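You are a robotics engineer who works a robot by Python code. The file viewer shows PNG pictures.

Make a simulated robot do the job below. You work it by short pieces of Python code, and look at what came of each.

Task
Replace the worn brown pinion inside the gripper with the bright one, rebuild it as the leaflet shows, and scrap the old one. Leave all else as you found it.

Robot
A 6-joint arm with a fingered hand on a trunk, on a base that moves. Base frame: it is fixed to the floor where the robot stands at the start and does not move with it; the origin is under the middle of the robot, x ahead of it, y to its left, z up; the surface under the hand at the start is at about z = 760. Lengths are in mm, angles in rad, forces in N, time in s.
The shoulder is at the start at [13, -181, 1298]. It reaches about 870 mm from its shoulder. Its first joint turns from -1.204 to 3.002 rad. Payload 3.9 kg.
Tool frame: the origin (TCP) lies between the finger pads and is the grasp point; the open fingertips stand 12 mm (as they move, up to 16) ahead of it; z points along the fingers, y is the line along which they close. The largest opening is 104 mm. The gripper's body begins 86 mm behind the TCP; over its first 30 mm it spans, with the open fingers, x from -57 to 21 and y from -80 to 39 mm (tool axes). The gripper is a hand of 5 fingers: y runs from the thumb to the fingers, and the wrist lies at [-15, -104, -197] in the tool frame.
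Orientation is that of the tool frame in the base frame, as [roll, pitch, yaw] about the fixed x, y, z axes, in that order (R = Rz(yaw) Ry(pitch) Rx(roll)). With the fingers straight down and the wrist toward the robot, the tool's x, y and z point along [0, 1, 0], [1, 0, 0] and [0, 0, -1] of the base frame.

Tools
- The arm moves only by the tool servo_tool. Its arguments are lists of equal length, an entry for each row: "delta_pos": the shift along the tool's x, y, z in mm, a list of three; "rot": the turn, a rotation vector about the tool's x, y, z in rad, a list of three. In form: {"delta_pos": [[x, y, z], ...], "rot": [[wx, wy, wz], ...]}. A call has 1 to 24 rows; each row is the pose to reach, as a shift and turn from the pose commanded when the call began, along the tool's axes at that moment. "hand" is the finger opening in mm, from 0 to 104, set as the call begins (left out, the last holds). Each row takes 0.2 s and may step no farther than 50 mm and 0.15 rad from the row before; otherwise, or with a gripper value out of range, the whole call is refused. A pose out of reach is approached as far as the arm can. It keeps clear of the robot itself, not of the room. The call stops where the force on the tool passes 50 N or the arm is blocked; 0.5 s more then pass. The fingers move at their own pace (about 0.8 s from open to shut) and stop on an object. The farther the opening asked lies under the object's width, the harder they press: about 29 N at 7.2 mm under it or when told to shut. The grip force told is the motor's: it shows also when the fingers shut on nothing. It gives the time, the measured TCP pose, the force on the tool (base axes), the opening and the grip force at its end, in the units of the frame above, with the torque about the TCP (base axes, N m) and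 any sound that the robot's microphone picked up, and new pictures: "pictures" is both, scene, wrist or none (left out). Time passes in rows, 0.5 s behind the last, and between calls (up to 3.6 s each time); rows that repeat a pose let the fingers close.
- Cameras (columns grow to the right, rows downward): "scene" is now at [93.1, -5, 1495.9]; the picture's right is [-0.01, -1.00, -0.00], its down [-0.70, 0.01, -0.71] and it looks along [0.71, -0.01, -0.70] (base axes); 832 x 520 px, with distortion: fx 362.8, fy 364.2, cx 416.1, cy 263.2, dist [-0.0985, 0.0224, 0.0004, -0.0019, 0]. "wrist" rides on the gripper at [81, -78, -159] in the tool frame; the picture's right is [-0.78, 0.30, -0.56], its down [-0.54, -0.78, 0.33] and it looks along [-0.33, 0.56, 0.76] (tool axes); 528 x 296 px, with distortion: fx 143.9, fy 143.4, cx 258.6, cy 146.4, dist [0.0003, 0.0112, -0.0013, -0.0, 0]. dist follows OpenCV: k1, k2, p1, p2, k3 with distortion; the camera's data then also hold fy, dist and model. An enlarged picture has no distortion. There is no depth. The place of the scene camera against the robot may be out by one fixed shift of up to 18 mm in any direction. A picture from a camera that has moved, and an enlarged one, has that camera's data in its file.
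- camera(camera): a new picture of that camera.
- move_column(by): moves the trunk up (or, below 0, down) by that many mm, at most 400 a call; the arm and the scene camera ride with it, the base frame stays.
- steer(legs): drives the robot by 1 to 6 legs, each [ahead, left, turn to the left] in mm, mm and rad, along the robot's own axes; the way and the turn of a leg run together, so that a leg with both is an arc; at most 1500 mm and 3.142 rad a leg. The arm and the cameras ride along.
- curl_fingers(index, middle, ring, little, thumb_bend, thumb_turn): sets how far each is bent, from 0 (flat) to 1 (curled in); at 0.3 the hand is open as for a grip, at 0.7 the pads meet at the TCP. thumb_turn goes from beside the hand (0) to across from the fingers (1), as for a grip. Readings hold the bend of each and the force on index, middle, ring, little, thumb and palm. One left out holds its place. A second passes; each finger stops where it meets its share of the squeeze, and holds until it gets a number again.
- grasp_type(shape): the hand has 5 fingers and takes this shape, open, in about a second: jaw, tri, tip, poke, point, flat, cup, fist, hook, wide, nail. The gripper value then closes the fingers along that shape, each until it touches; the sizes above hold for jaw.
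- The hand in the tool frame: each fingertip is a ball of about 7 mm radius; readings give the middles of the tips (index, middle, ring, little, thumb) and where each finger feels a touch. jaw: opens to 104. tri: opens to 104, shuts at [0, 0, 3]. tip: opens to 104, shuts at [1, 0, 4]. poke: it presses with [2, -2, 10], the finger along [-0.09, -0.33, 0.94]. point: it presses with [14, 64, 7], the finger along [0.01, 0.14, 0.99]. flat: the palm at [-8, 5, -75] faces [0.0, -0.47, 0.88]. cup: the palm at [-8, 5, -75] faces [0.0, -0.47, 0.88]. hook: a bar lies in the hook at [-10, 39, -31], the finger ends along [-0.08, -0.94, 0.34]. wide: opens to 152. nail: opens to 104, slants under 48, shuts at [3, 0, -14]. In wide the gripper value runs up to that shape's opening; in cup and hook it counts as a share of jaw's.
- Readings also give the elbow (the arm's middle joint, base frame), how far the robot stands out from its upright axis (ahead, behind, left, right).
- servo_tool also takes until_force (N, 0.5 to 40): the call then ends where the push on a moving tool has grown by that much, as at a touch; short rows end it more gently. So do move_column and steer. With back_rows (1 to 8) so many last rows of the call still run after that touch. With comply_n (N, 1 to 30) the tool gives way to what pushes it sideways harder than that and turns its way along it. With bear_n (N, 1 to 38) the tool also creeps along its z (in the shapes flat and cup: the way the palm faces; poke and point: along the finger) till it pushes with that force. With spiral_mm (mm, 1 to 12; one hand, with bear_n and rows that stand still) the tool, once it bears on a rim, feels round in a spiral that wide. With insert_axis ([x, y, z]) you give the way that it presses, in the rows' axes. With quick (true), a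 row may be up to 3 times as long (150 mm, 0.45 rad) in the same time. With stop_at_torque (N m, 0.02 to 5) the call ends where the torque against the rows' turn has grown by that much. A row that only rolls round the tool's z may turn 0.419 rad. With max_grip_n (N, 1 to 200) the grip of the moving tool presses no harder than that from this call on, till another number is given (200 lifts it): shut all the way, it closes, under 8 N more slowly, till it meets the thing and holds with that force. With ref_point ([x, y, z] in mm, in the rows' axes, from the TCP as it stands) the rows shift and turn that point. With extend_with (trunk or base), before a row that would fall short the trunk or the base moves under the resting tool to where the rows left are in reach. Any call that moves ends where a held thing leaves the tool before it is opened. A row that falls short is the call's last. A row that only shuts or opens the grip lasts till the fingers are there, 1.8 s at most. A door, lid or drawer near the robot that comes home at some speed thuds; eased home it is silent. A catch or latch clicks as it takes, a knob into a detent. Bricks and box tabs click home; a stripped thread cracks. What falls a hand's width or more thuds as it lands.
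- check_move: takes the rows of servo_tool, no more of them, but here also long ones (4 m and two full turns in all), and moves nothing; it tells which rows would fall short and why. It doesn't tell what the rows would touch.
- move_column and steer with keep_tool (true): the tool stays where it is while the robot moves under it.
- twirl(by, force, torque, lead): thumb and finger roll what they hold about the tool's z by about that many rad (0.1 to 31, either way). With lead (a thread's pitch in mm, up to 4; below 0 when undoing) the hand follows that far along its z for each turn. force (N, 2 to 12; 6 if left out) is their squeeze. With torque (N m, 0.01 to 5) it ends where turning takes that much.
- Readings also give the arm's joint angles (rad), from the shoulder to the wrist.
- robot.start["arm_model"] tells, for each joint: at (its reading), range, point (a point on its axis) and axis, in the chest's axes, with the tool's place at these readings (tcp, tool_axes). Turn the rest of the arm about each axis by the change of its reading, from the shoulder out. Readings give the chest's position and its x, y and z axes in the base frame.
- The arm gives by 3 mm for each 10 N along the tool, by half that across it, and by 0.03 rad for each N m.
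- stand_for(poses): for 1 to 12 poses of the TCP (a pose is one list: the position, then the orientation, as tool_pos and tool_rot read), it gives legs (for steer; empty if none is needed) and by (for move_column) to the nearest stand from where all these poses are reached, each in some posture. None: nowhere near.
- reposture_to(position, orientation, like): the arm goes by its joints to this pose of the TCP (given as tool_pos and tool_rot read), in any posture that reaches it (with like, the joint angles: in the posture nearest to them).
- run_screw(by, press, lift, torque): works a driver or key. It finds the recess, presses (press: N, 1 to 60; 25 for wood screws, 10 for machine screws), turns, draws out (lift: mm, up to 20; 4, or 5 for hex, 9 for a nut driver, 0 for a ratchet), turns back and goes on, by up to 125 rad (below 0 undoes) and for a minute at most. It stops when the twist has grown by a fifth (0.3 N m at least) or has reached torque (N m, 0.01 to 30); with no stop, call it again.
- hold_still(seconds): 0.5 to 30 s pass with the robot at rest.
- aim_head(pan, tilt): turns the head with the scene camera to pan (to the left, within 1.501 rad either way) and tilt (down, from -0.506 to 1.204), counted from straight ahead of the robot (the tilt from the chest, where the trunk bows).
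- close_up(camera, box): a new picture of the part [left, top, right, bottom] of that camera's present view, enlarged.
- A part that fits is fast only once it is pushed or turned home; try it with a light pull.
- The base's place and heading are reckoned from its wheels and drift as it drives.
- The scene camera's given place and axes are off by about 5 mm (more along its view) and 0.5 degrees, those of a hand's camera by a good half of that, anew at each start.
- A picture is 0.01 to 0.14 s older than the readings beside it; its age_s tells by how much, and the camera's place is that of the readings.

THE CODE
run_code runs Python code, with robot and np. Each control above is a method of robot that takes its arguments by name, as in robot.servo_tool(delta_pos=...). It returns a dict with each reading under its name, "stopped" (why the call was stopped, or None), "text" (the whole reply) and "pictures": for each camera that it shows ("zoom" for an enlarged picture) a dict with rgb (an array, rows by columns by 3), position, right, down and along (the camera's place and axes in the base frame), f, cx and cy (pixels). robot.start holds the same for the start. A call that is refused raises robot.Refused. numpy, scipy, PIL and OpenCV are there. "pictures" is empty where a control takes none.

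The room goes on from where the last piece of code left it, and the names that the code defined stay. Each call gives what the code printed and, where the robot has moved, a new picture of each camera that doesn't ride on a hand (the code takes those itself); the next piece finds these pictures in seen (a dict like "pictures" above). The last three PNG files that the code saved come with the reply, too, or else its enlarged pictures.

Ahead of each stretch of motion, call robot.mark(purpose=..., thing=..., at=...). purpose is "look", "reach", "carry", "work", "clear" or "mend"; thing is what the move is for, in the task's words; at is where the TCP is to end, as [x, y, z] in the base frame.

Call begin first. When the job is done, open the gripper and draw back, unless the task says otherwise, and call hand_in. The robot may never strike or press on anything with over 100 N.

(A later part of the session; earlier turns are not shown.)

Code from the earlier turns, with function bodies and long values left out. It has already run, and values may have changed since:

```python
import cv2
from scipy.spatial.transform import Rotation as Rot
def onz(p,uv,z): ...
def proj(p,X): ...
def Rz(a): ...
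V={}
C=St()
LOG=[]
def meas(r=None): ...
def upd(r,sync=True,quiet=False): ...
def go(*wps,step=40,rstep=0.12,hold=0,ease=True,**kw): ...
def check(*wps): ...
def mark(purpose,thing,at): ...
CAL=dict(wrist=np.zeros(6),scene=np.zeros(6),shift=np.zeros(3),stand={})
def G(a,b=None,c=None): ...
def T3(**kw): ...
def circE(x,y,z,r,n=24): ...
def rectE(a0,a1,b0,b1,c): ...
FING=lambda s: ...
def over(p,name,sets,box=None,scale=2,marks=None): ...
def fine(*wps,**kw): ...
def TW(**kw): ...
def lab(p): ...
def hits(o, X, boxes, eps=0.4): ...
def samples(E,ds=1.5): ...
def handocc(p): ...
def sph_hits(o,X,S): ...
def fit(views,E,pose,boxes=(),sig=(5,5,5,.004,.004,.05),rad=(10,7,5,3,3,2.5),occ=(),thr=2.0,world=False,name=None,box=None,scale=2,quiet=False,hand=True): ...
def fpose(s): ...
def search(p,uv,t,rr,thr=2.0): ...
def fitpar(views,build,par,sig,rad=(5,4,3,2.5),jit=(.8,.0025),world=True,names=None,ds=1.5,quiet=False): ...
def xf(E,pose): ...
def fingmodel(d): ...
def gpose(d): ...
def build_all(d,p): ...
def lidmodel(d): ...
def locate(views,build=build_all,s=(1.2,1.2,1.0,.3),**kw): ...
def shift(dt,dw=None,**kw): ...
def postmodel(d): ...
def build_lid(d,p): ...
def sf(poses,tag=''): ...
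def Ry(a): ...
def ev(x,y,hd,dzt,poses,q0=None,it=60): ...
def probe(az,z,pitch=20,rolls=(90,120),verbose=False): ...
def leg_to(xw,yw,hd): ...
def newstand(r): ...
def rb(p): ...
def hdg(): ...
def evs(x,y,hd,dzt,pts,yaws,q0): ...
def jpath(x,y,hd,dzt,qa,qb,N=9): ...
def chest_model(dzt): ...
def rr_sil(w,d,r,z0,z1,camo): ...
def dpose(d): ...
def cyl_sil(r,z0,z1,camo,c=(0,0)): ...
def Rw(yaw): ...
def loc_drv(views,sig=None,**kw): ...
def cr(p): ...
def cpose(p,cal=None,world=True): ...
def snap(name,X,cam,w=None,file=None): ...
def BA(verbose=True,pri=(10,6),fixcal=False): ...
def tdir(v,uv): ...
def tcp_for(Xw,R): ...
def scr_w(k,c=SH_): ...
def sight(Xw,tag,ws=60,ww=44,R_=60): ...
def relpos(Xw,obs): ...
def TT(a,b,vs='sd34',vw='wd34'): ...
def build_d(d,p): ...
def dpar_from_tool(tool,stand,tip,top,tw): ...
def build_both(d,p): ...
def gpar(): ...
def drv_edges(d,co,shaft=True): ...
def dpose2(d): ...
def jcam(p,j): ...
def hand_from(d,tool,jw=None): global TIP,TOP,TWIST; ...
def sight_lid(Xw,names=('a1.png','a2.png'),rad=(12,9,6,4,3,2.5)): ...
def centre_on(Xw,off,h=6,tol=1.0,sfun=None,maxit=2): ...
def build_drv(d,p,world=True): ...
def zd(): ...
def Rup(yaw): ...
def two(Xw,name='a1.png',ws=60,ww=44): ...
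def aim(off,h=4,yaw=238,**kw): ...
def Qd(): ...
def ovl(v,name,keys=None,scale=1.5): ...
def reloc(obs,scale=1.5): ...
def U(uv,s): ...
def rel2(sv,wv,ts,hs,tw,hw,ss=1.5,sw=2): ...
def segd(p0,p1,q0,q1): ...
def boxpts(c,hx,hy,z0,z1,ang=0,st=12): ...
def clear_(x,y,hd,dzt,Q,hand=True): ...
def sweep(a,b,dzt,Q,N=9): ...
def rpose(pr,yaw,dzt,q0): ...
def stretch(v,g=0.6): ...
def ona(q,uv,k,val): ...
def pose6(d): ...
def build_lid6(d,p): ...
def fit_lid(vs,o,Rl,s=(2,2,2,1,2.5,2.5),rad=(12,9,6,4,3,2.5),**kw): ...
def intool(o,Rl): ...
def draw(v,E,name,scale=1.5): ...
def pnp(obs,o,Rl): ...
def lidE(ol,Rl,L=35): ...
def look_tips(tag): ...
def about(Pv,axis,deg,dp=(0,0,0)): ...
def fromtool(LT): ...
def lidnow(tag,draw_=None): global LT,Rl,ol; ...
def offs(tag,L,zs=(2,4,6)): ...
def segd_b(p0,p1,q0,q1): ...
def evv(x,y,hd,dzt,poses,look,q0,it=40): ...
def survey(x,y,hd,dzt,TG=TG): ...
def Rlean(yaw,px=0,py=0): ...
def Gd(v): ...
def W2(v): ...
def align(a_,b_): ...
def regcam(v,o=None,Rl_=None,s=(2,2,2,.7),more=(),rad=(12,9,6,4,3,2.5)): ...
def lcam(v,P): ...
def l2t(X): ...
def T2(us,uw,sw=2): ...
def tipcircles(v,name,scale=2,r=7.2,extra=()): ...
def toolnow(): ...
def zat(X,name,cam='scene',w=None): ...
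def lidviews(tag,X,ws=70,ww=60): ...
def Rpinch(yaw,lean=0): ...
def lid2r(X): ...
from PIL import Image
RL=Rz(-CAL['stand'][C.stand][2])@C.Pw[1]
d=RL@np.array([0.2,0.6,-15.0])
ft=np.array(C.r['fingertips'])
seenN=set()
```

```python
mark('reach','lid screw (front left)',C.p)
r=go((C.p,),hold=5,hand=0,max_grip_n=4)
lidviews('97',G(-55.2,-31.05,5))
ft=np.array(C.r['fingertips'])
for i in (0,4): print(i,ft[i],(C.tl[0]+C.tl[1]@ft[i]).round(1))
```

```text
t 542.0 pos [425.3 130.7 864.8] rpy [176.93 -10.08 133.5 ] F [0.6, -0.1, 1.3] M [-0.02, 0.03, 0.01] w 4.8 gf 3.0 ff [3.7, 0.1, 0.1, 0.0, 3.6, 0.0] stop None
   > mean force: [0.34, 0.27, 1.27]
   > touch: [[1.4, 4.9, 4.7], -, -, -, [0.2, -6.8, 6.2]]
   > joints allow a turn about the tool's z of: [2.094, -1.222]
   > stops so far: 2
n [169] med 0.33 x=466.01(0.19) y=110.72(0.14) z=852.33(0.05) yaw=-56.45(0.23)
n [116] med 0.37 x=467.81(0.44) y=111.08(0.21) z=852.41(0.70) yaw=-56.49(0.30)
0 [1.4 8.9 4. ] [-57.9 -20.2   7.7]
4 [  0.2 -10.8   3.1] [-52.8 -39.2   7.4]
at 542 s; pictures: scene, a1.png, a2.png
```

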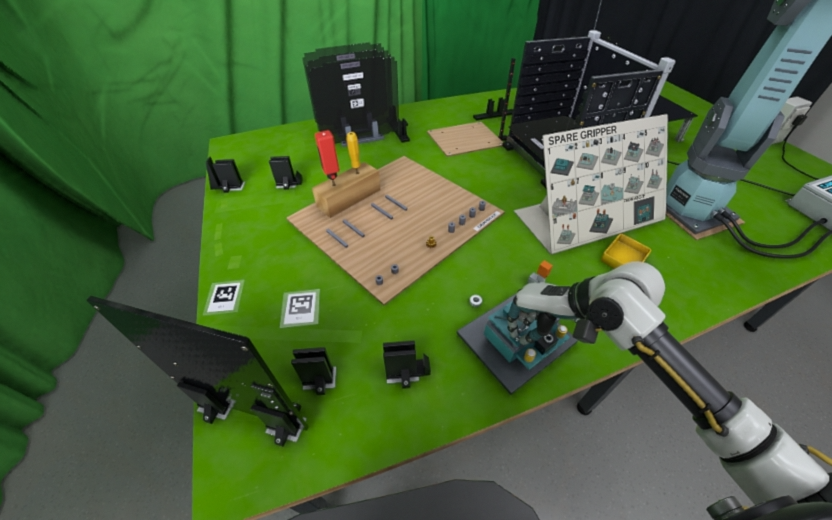

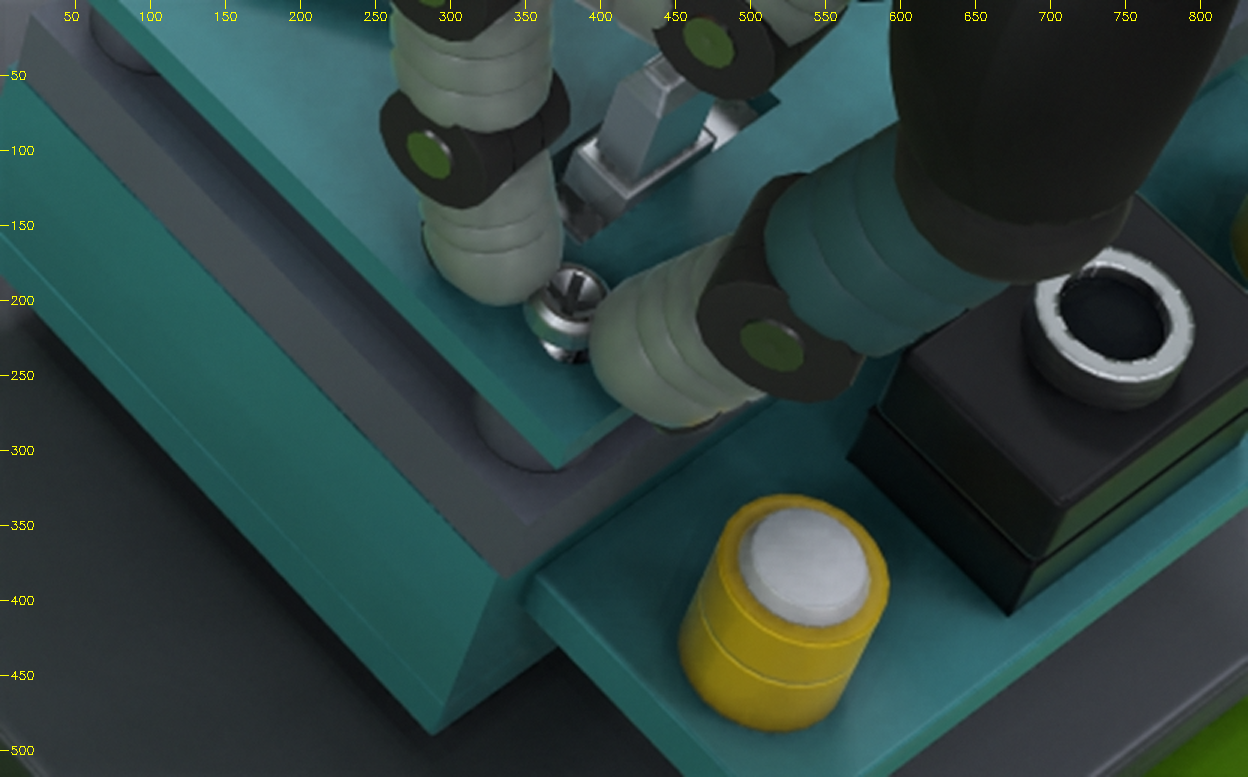

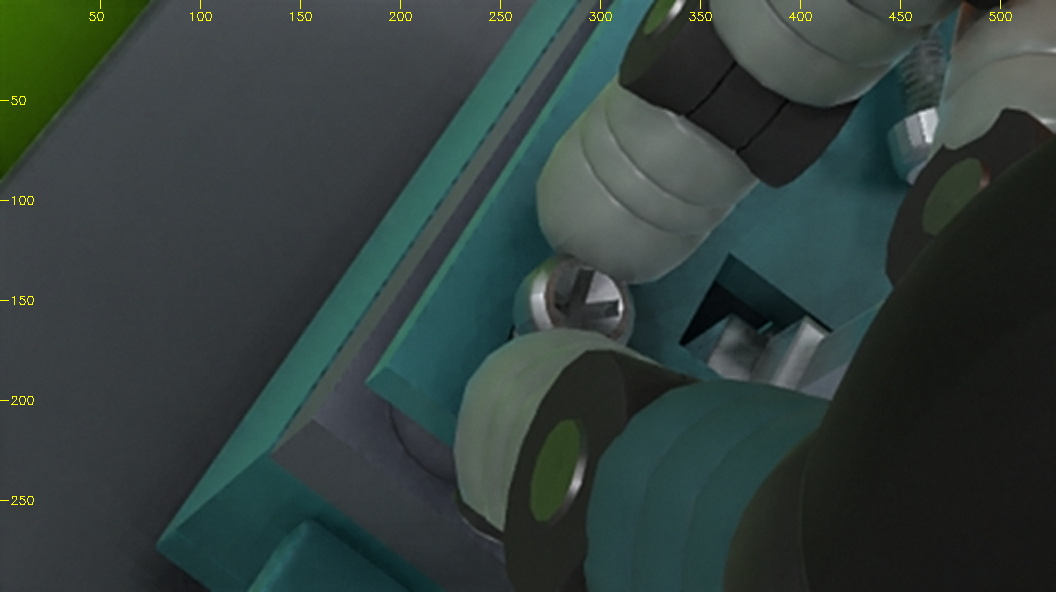

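```python
mark('carry','lid screw (front left)',C.p+[0,0,22])
r=go((C.p+[0,0,22],),step=7)
lidviews('98',G(-55.2,-31.05,18))
ft=np.array(C.r['fingertips'])
for i in (0,4): print(i,ft[i],(C.tl[0]+C.tl[1]@ft[i]).round(1))
```

```text
t 543.1 pos [426.4 129.7 875.2] rpy [176.93 -10.08 133.5 ] F [-0.4, 0.1, 0.4] M [-0.03, 0.0, 0.0] w 0.2 gf 3.4 ff [0.1, 0.0, 0.0, 0.0, 0.0, 0.0] stop stopped in row 4: the held thing left the tool; the commanded pose is now the measured one
   > joints allow a turn about the tool's z of: [1.92, -1.222]
   > stops so far: 2
   > stopped in row 4: the held thing left the tool; the commanded pose is now the measured one
n [170] med 0.36 x=466.08(0.21) y=110.82(0.15) z=852.33(0.05) yaw=-56.61(0.23)
n [185] med 0.31 x=467.63(0.34) y=111.72(0.17) z=852.57(0.60) yaw=-56.57(0.19)
0 [2.1 4.8 4.5] [-58.4 -23.5  17.5]
4 [-0.2 -6.8  3.1] [-53.7 -34.5  17.9]
at 543 s; pictures: scene, a1.png, a2.png
```

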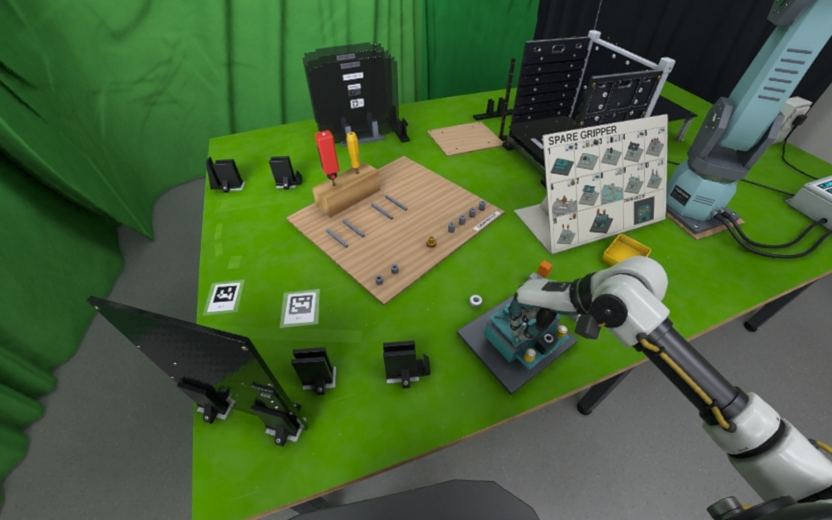

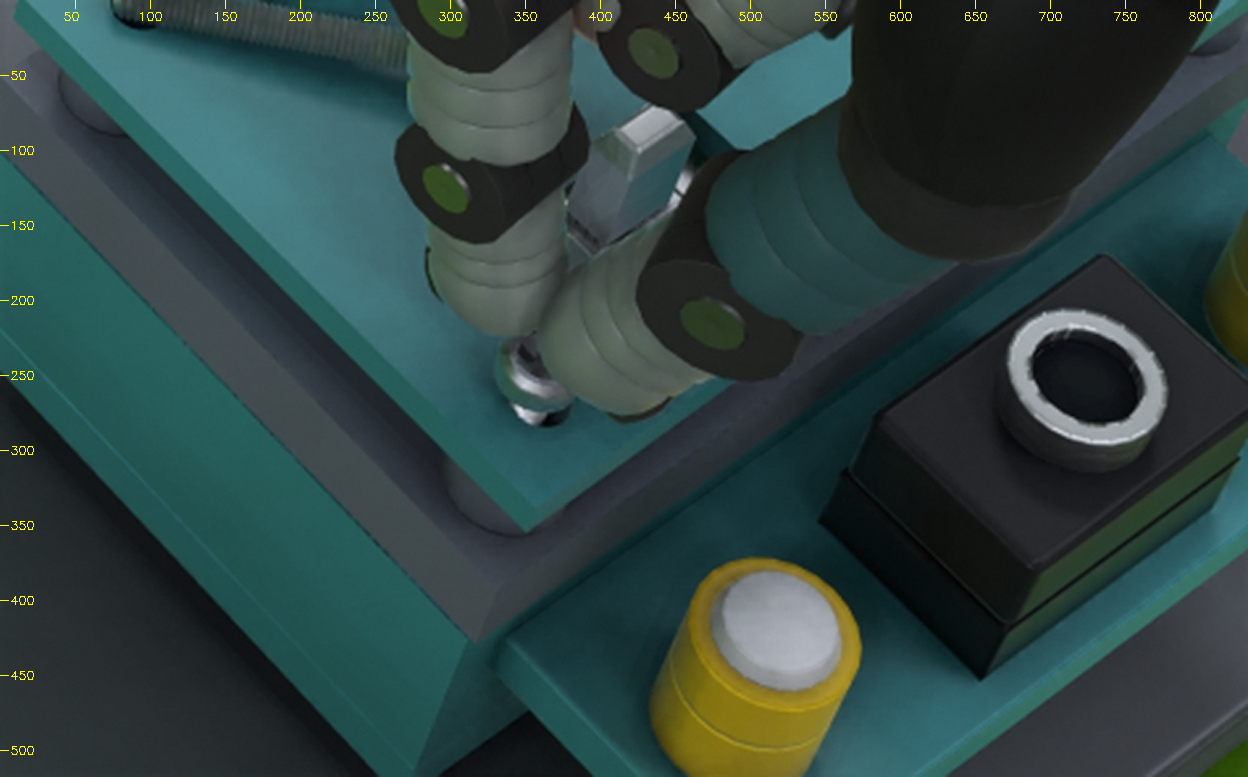

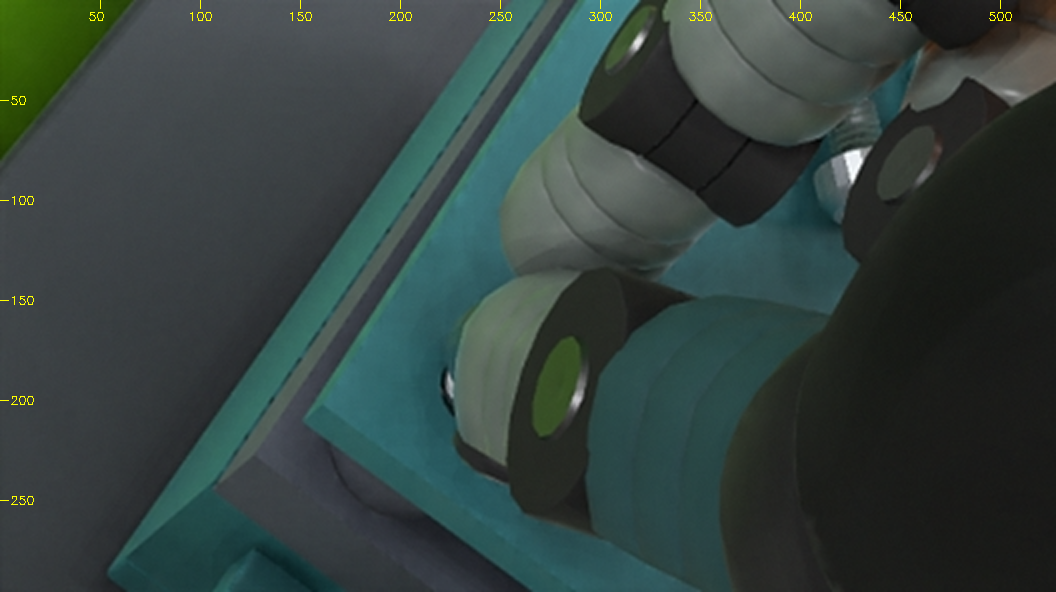

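```python
print(list(V.keys())[:80])
Xm=T2((655,55),(905,160))   # middle finger joint cap
Xi=T2((447,187),(628,42))   # index joint cap
Xt=T2((712,323),(556,385))  # thumb joint cap
print([ (l['time_s'],l['shape'],l['grip_width'],l['tool_pos'],l.get('touch')) for l in LOG if l.get('shape')=='nail'])
import os,glob
print(os.getcwd(),sorted(glob.glob('*.png'))[:100])
```

```text
['g0', 'g0b', 'h0', 'd0', 's0', 'hand0', 's1', 'g1', 'w1', 'w1f', 'hand1', 'whand1', 'whand1t', 'hand1i', 'hand1t', 'h1', 'wh1', 'd1', 'c1', 'wc1', 'wt1', 'b0', 'w2', 'g2', 'w3', 'g3', 'w4', 'g4', 'g5', 'w6', 'g6', 'g7', 'w7', 'g8', 'w8', 'g9', 'w10', 'g10', 'w10b', 'w11', 'w12', 'w13', 'g13', 'g14', 'w14', 'w15', 'g15', 'w16', 'w17', 'w18', 'g18', 'w19', 'w20', 'w21', 'w22', 'w23', 'w24', 'g24', 'w25', 'w26', 'd2', 'wd3', 'd3', 'c3', 'wd4', 'd4', 'wd5', 'wd6', 'wd7', 'wd8', 'd9', 'wd9', 's7', 'g30', 'h30', 'c30', 'wh30', 'wt30', 's31', 'w31']
lid [-47.5 -25.   52.4] tool [ -2.    3.  -31.8] err 0.3
lid [-64.6 -17.6  33.1] tool [ 9.6 12.6 -9.6] err 0.0
lid [-57.3 -46.3  38.1] tool [  9.2 -16.7 -16.3] err 0.1
[(44.7, 'nail', 90.6, [463.9, 111.4, 875.5], None), (46.4, 'nail', 36.7, [463.9, 111.4, 875.4], None), (47.5, 'nail', 37.4, [469.3, 110.3, 852.0], None), (48.9, 'nail', 37.4, [467.5, 111.0, 846.4], [[5.0, 22.1, -7.8], None, None, None, None]), (51.0, 'nail', 20.6, [466.4, 109.5, 847.4], [[0.6, 11.6, -10.3], None, None, None, [0.5, -12.8, -12.1]]), (52.5, 'nail', 19.8, [465.1, 110.5, 852.6], [[0.3, 11.6, -10.3], None, None, None, [1.9, -12.8, -10.5]]), (53.6, 'nail', 19.8, [465.2, 110.2, 879.2], [[0.5, 12.3, -9.3], None, None, None, [1.4, -12.5, -11.3]]), (56.3, 'nail', 19.7, [565.6, 184.0, 773.7], [[0.3, 11.2, -9.4], None, None, None, [-0.5, -12.8, -10.9]]), (57.2, 'nail', 19.7, [564.8, 187.2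, 767.2], [[-0.2, 11.4, -10.1], None, None, None, [-0.8, -13.1, -11.7]]), (59.1, 'nail', 19.7, [563.1, 188.1, 762.1], [[-1.0, 11.9, -10.6], None, None, None, [0.4, -13.3, -10.5]]), (60.4, 'nail', 40.7, [565.2, 186.7, 764.8], [None, None, None, None, [0.4, -40.0, -9.8]]), (61.6, 'nail', 37.3, [564.9, 185.9, 803.1], None), (64.6, 'nail', 37.3, [516.2, -58.2, 1019.7], None)]
/workdir/runs/start0 ['a1.png', 'a2.png', 'a3.png', 'board.png', 'grip.png', 'l1.png', 'l2.png', 'l3.png', 'l4.png', 'l5.png', 'l6.png', 'leaf.png', 's.png', 'x.png']
at 543 s; pictures: none, as the robot has not moved
```

```python
def Rnail(yaw,lean=0,px=-2): return W2(Rlean(yaw,0,lean)@Rot.from_rotvec([np.radians(px),0,0]).as_matrix())
NP=np.array([2.0,-1.0,-15.0])   # middle between the ball centres in nail shape
RN=Rnail(142,-4)
# lid frame -> readings, through the tool itself (wrist view)
def l2r(X):
    p,R=meas(); return p+R@l2t(X)
tgt=l2r((-55.3,-29.5,18.0))-RN@NP
print(C.p,tgt)
check((tgt,RN),(tgt-[0,0,11],RN))
mark('mend','lid screw (front left)',tgt)
r=upd(robot.grasp_type(shape='nail'),sync=False)
r=go((C.p+(tgt-C.p)*[0.8,0.8,0.15],RN),(tgt,RN),step=8,rstep=0.07,hand=17,max_grip_n=5)
lidviews('99',G(-55.2,-31.05,10))
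ft=np.array(C.r['fingertips'])
for i in range(5): print(i,ft[i],(C.tl[0]+C.tl[1]@ft[i]).round(1))
```

```text
[426.4 129.7 875.2] [428.02 128.62 857.11]
every row is in reach
t 544.0 pos [426.4 129.5 875.2] rpy [176.93 -10.08 133.5 ] F [0.3, -0.5, -0.1] M [-0.05, 0.02, 0.0] w 94.2 gf 0.1 ff [0.0, 0.0, 0.0, 0.1, 0.0, 0.0] stop None
   > stops so far: 2
t 546.4 pos [427.8 128.8 856.2] rpy [178.3    3.78 139.8 ] F [0.7, -0.5, 0.4] M [0.06, -0.01, 0.0] w 17.8 gf 0.1 ff [0.0, 0.1, 0.0, 0.0, 0.0, 0.0] stop None
   > joints allow a turn about the tool's z of: [1.047, -1.047]
   > stops so far: 2
n [155] med 0.33 x=466.19(0.20) y=110.85(0.15) z=852.33(0.05) yaw=-56.53(0.23)
n [153] med 0.22 x=467.43(0.48) y=110.99(0.18) z=852.01(0.60) yaw=-56.47(0.22)
0 [  3.3  14.3 -14.1] [-61.  -15.5  16.7]
1 [ -9.2  -4.  -48.2] [-45.2 -30.7  51. ]
2 [-25.1  -6.8 -55.8] [-29.7 -28.8  59.5]
3 [-35.9  -7.7 -61.8] [-19.5 -26.6  66.2]
4 [  2.  -18.4 -14.9] [-49.6 -46.2  16.6]
at 546 s; pictures: scene, a1.png, a2.png
```

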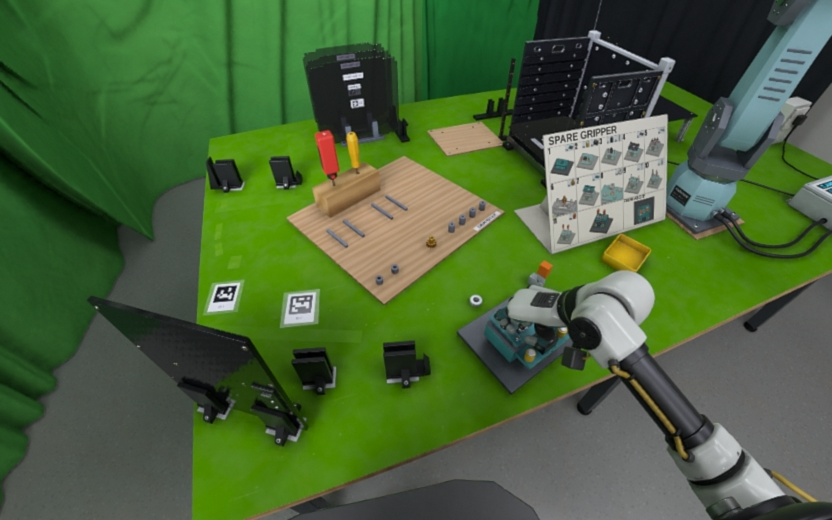

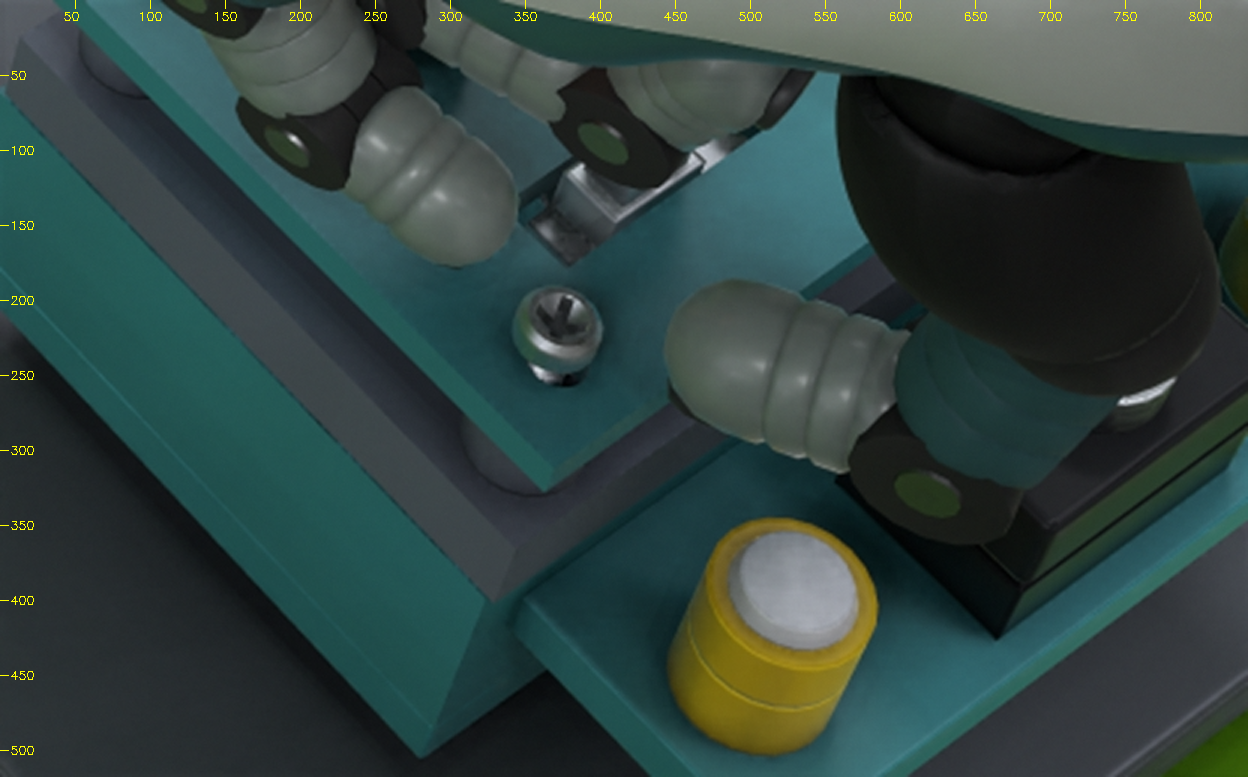

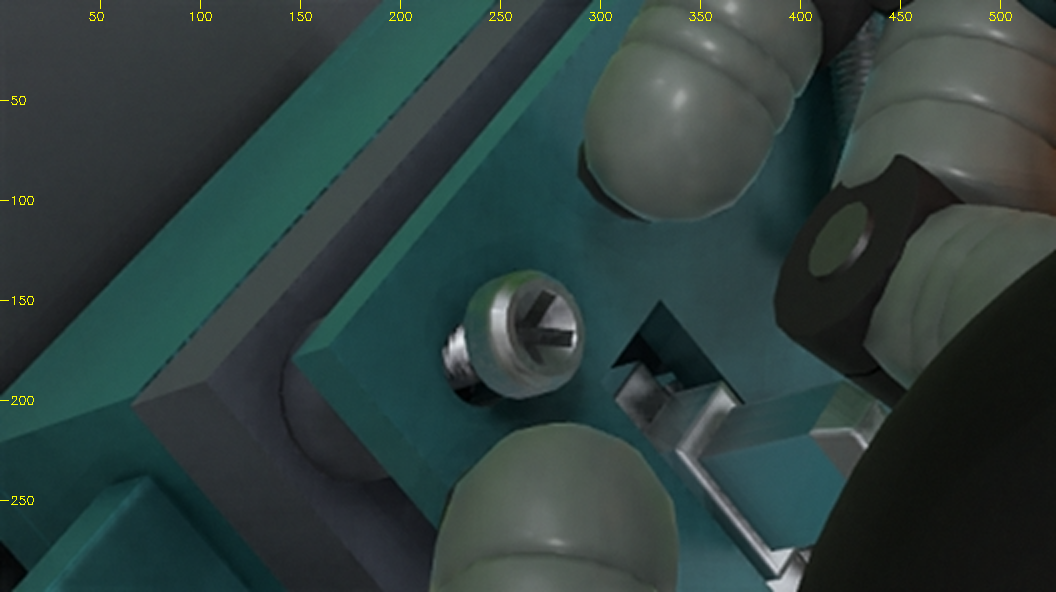

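```python
X=T2((561,320),(545,325))
Xm=T2((603,140),(840,238))
for c in (6.5,7.5,8.5):
    Xw=onz(C.qw,U((545,325),2),c); print(c,Xw.round(1),l2t(Xw).round(1))
for P in [(-39,-21,14),(-39,-15.8,14),(-38,-18.4,19),(-35,-18.4,19)]:
    print(P,l2t(P).round(1),(proj(C.qw,P)*2).round())
print(C.tl[0].round(1)); print(C.tl[1].round(3))
```

```text
lid [-56.2 -30.2   8.5] tool [ 3.8 -1.4 -6.4] err 0.4
lid [-53.2 -25.8  34.8] tool [ -2.1   2.7 -32.3] err 0.1
6.5 [-55.  -28.4   6.5] [ 2.3 -0.1 -4.3]
7.5 [-55.4 -29.2   7.5] [ 2.8 -0.7 -5.3]
8.5 [-55.8 -29.9   8.5] [ 3.4 -1.2 -6.4]
(-39, -21, 14) [-15.7   2.2 -10.5] [785. 396.]
(-39, -15.8, 14) [-17.3   7.1 -10.3] [815. 349.]
(-38, -18.4, 19) [-17.8   4.5 -15.3] [854. 370.]
(-35, -18.4, 19) [-20.6   3.5 -15.2] [877. 399.]
[-52.7 -27.4   2.4]
[[-0.95 -0.31  0.05]
 [-0.31  0.95  0.05]
 [-0.07  0.03 -1.  ]]
at 546 s; pictures: none, as the robot has not moved
```

```python
RL=Rz(-CAL['stand'][C.stand][2])@C.Pw[1]
d=RL@np.array([-0.4,1.0,-11.5])
mark('reach','lid screw (front left)',C.p+d)
r=go((C.p+d*[1,1,0.45],),(C.p+d,),step=2.0,until_force=2.5,ease=False,hand=13.5)
lidviews('100',G(-55.2,-31.05,6))
ft=np.array(C.r['fingertips'])
for i in (0,4): print(i,ft[i],(C.tl[0]+C.tl[1]@ft[i]).round(1))
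```

```text
t 548.9 pos [428.8 128.6 845.5] rpy [178.3    3.78 139.8 ] F [-0.7, -0.4, 0.0] M [0.02, 0.01, 0.02] w 14.3 gf 0.1 ff [0.8, 0.0, 0.0, 0.0, 0.0, 0.0] stop stopped in row 6: the force on the tool changed by as much as was asked; the commanded pose now lies on the row's line, as far along as the tool got
   > touch: [[6.1, 8.6, -7.4], -, -, -, -]
   > joints allow a turn about the tool's z of: [1.047, -1.047]
   > stops so far: 2
   > stopped in row 6: the force on the tool changed by as much as was asked; the commanded pose now lies on the row's line, as far along as the tool got
n [137] med 0.38 x=466.26(0.22) y=110.86(0.17) z=852.33(0.05) yaw=-56.46(0.23)
n [99] med 0.25 x=468.07(0.56) y=110.01(0.22) z=852.86(0.54) yaw=-56.40(0.32)
0 [  3.3  14.3 -14.1] [-60.6 -13.6   7. ]
4 [  2.5 -14.8 -14.6] [-50.8 -41.    6.7]
at 549 s; pictures: scene, a1.png, a2.png
```

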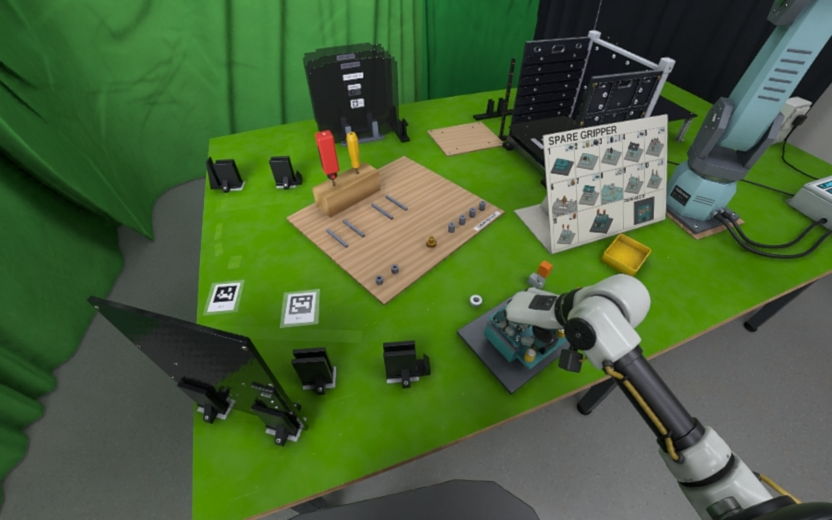

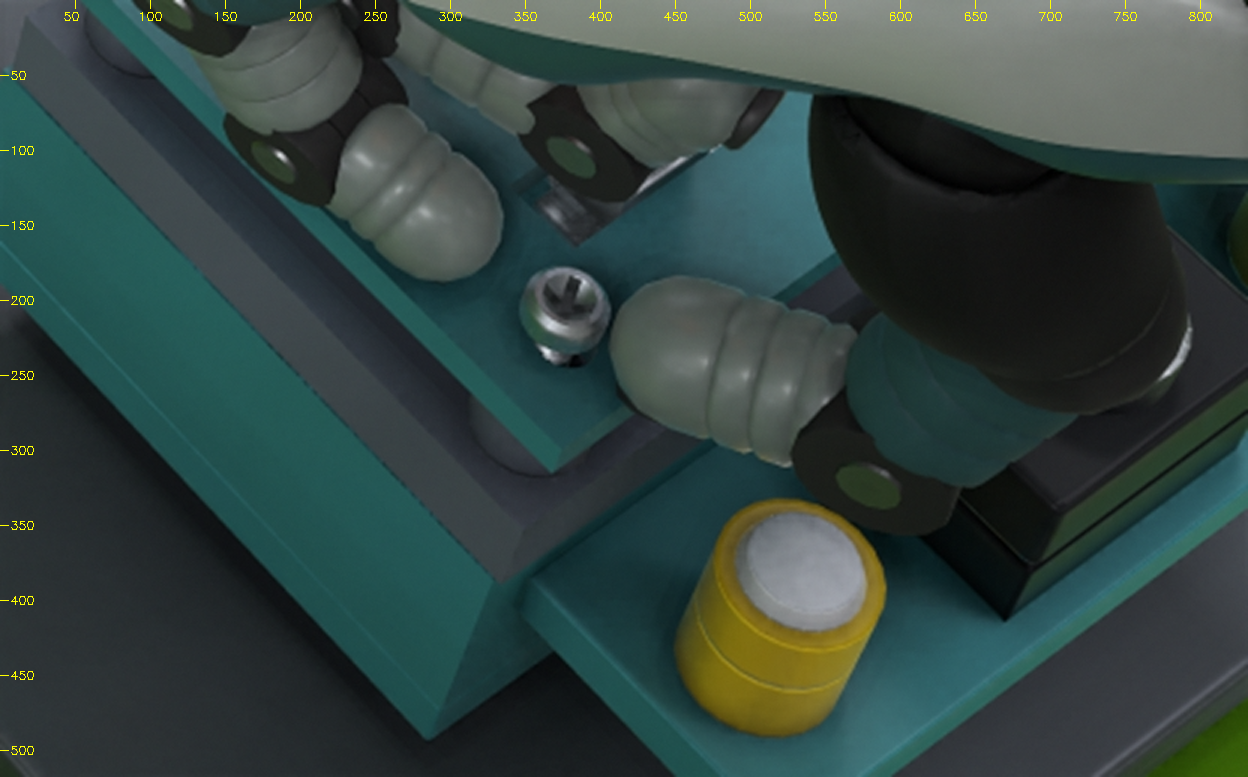

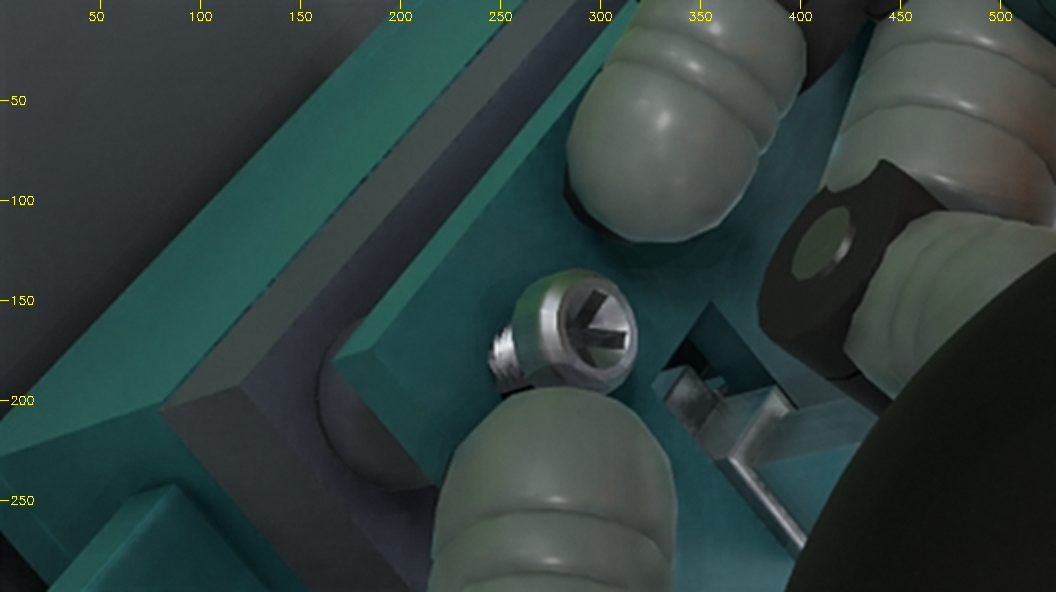

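```python
X=T2((569,298),(597,328))
r=go((C.p+C.R@[0,-1.0,0],),hold=5,hand=0,max_grip_n=5,bear_n=2)
lidviews('101',G(-55.2,-31.05,6))
ft=np.array(C.r['fingertips'])
for i in (0,4): print(i,ft[i],(C.tl[0]+C.tl[1]@ft[i]).round(1))
```

```text
lid [-55.9 -30.    8.2] tool [  3.8  -2.7 -15.9] err 0.3
t 550.5 pos [428.4 128.4 845.5] rpy [178.13   3.84 139.86] F [1.6, 0.1, 2.6] M [-0.01, 0.03, 0.0] w 4.7 gf 4.9 ff [6.2, 0.1, 0.0, 0.1, 3.2, 0.1] stop None
   > mean force: [0.75, 0.8, 1.23]
   > touch: [[3.6, 3.7, -11.8], -, -, -, [3.6, -5.3, -15.2]]
   > joints allow a turn about the tool's z of: [1.047, -1.047]
   > stops so far: 2
n [138] med 0.33 x=466.25(0.23) y=110.82(0.17) z=852.33(0.05) yaw=-56.50(0.23)
n [96] med 0.21 x=468.10(0.56) y=110.08(0.24) z=852.93(0.54) yaw=-56.38(0.30)
0 [  4.3   8.8 -13.9] [-59.9 -19.6   6.6]
4 [  2.4 -11.4 -17.1] [-52.  -38.4   9.3]
at 551 s; pictures: scene, a1.png, a2.png
```

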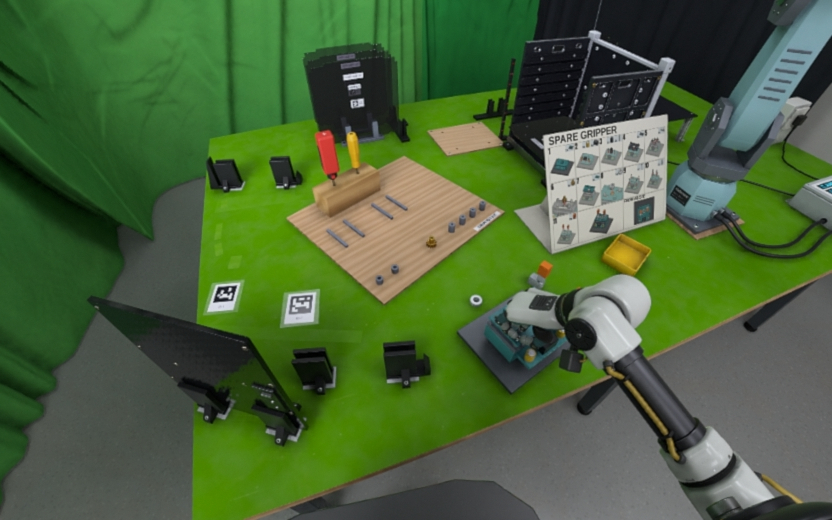

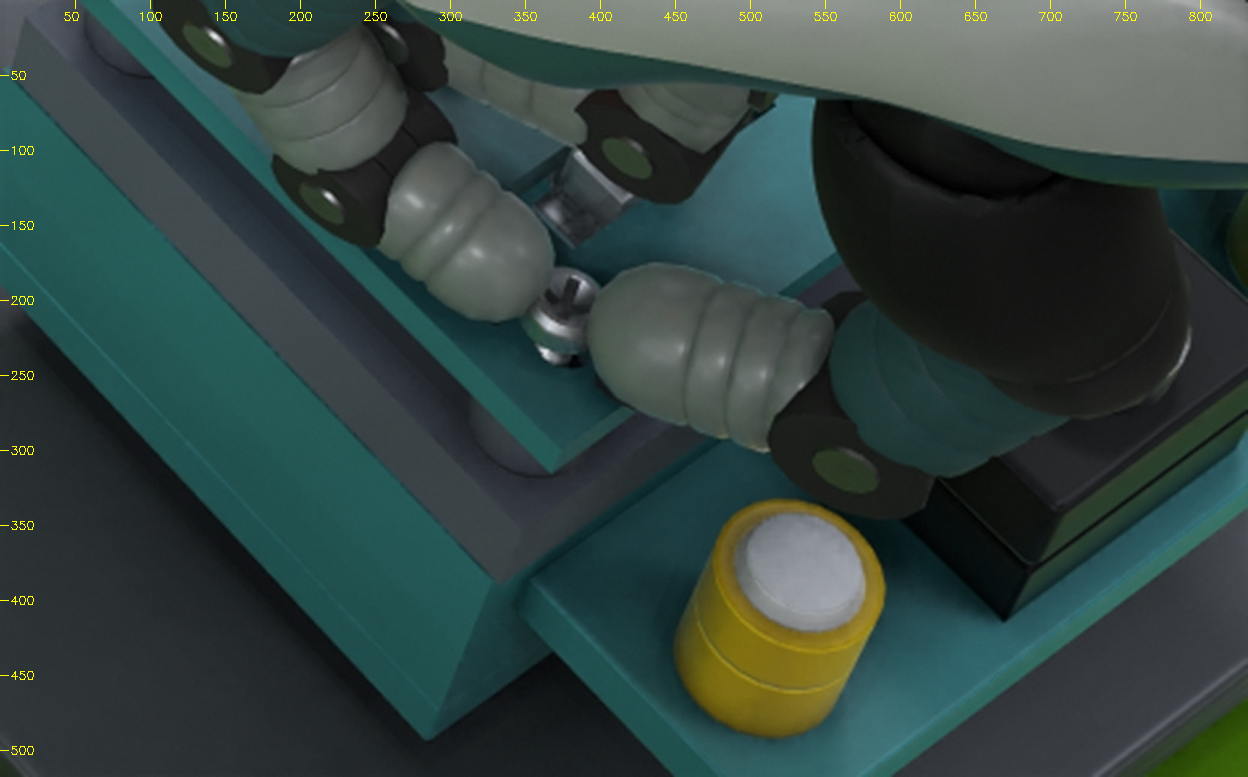

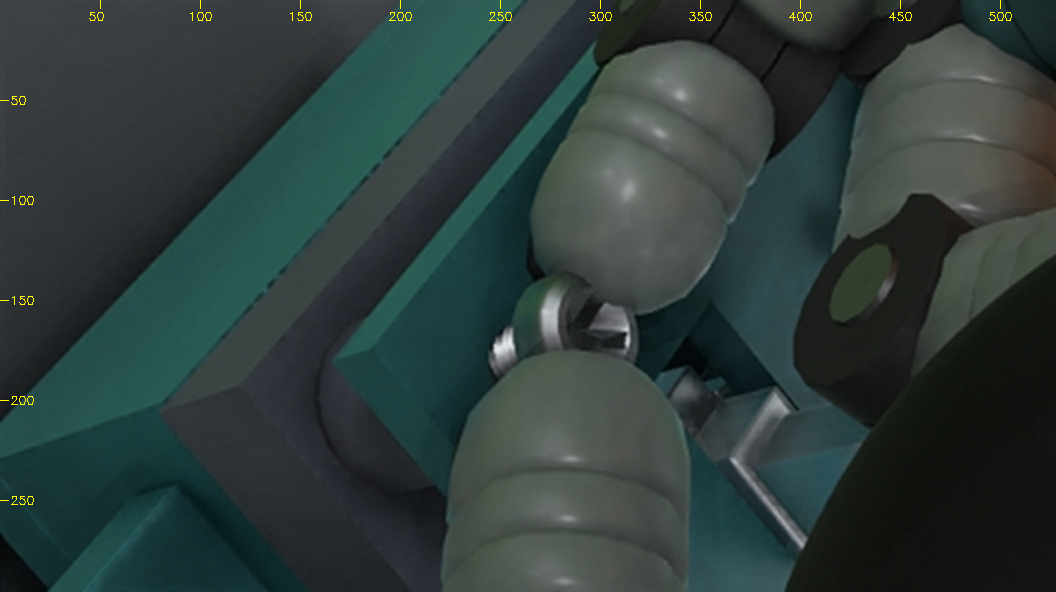

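```python
mark('carry','lid screw (front left)',C.p+[0,0,20])
r=go((C.p+[0,0,20],),step=4,until_force=7,hold=2)
lidviews('102',G(-55.2,-31.05,15))
ft=np.array(C.r['fingertips'])
for i in (0,4): print(i,ft[i],(C.tl[0]+C.tl[1]@ft[i]).round(1))
```

```text
t 552.0 pos [429.1 127.9 857.3] rpy [178.3    3.72 139.97] F [-0.5, -0.5, -0.2] M [0.0, -0.01, 0.02] w 0.0 gf 4.9 ff [0.0, 0.0, 0.1, 0.1, 0.0, 0.0] stop stopped in row 5: the held thing left the tool; the commanded pose is now the measured one
   > joints allow a turn about the tool's z of: [1.047, -1.047]
   > stops so far: 2
   > stopped in row 5: the held thing left the tool; the commanded pose is now the measured one
n [146] med 0.38 x=466.24(0.23) y=110.85(0.17) z=852.33(0.05) yaw=-56.55(0.24)
n [186] med 0.39 x=466.13(0.45) y=111.47(0.19) z=854.00(0.57) yaw=-56.41(0.20)
0 [  4.1   4.4 -14.4] [-55.9 -23.3  16.2]
4 [  3.4  -8.3 -15.6] [-51.3 -35.2  17.1]
at 552 s; pictures: scene, a1.png, a2.png
```

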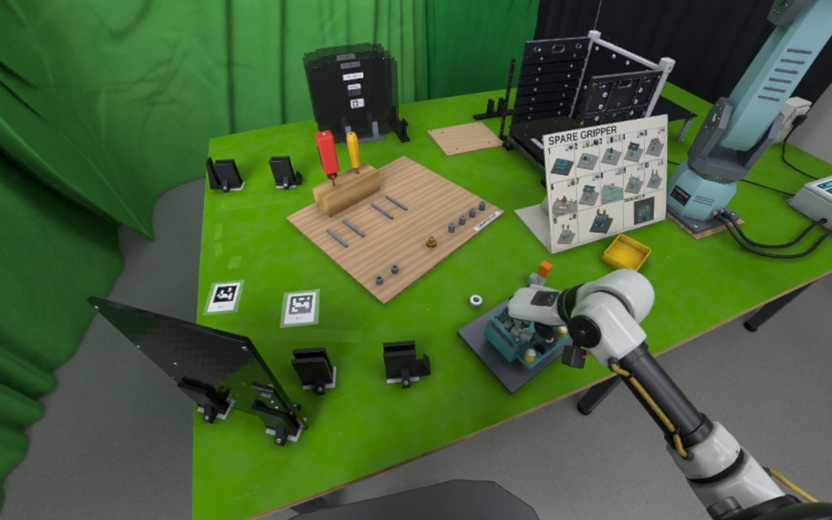

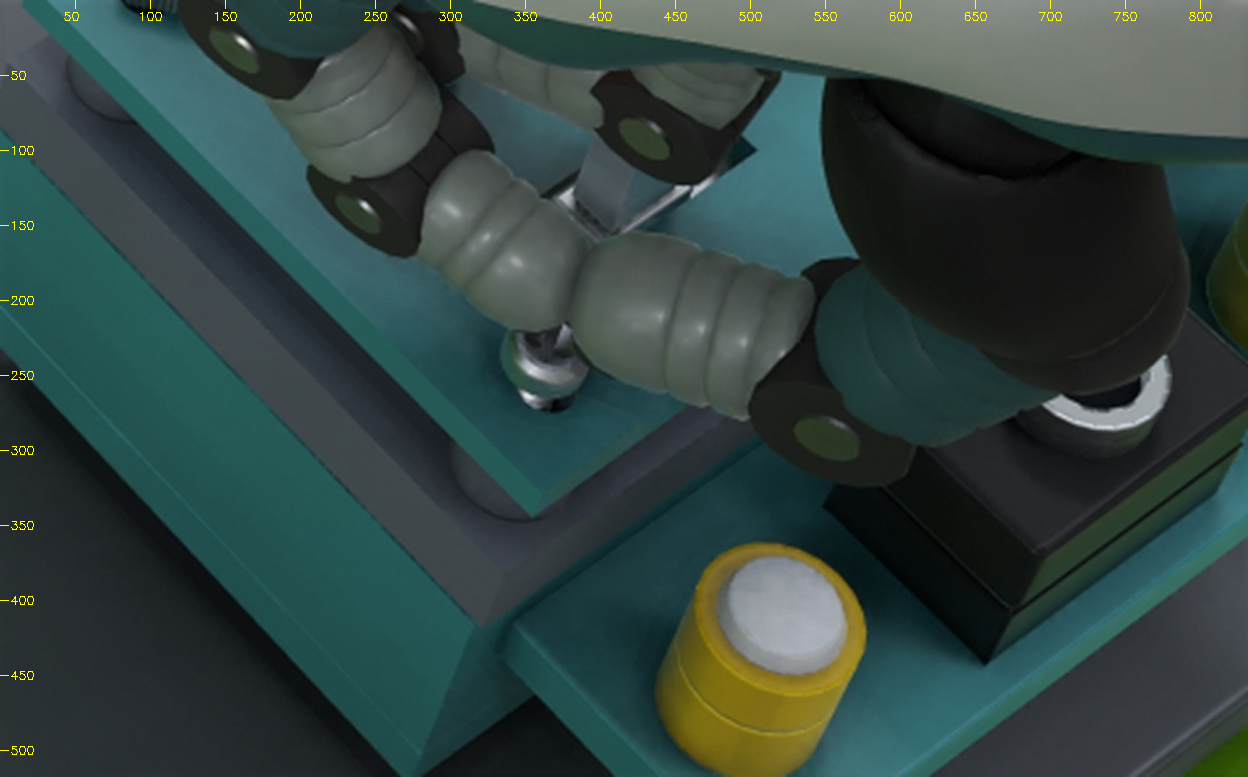

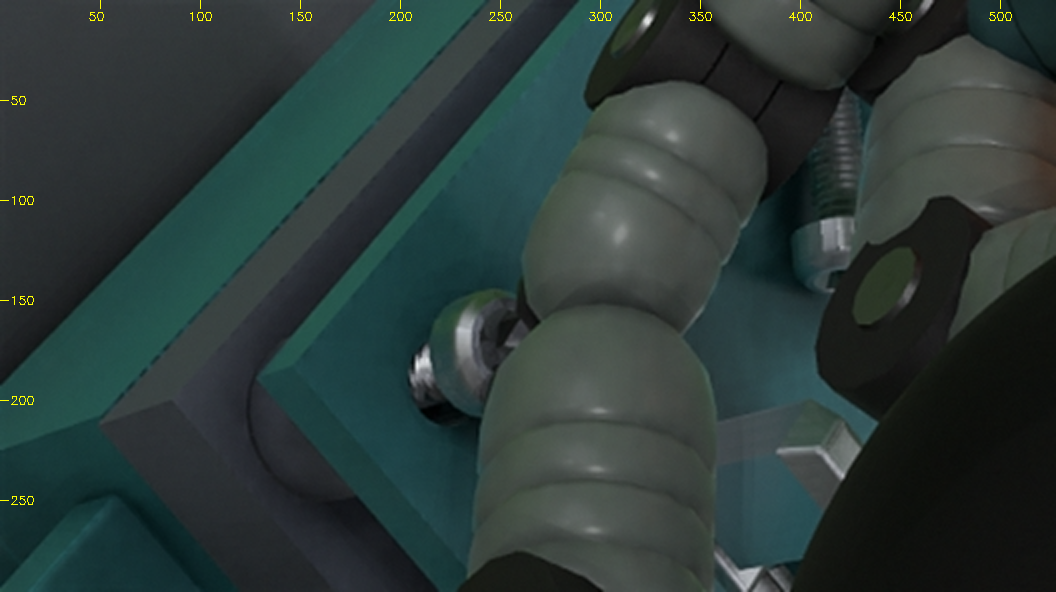

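```python
def rect(q,v,cx,cy,z,half=11,ppm=18):
    g=np.arange(-half,half,1/ppm); A_,B_=np.meshgrid(cx+g,cy-g)
    P=np.c_[A_.ravel(),B_.ravel(),np.full(A_.size,z)]
    uv=proj(q,P).reshape(*A_.shape,2).astype(np.float32)
    return cv2.remap(v['rgb'],uv[...,0],uv[...,1],cv2.INTER_CUBIC)
ims=[]
for tag in ['94','95','96','97','98','99','100','101','102']:
    if 'sL'+tag not in V: print('no',tag); continue
    Ps=regcam(V['sL'+tag],s=(2,2,.05,.7)); q=lcam(V['s'+tag],Ps)
    im=rect(q,V['s'+tag],-55.5,-31,7.5); im=np.ascontiguousarray(im); cv2.putText(im,tag,(5,20),0,0.7,(255,255,0),2)
    n_=im.shape[0]//2; cv2.line(im,(n_,0),(n_,2*n_),(255,0,0),1); cv2.line(im,(0,n_),(2*n_,n_),(255,0,0),1)
    ims.append(im)
while len(ims)%3: ims.append(ims[0]*0)
Image.fromarray(np.vstack([np.hstack(ims[i:i+3]) for i in range(0,len(ims),3)])).save('a1.png')
```

```text
n [182] med 0.34 x=466.24(0.18) y=110.68(0.14) z=852.33(0.05) yaw=-56.45(0.22)
n [180] med 0.33 x=466.23(0.18) y=110.68(0.14) z=852.33(0.05) yaw=-56.46(0.22)
n [173] med 0.34 x=466.22(0.19) y=110.84(0.14) z=852.33(0.05) yaw=-56.48(0.22)
n [169] med 0.33 x=466.01(0.19) y=110.72(0.14) z=852.33(0.05) yaw=-56.45(0.23)
n [170] med 0.36 x=466.08(0.21) y=110.82(0.15) z=852.33(0.05) yaw=-56.61(0.23)
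n [155] med 0.33 x=466.19(0.20) y=110.85(0.15) z=852.33(0.05) yaw=-56.53(0.23)
n [137] med 0.38 x=466.26(0.22) y=110.86(0.17) z=852.33(0.05) yaw=-56.46(0.23)
n [138] med 0.33 x=466.25(0.23) y=110.82(0.17) z=852.33(0.05) yaw=-56.50(0.23)
n [146] med 0.38 x=466.24(0.23) y=110.85(0.17) z=852.33(0.05) yaw=-56.55(0.24)
at 552 s; pictures: a1.png
```

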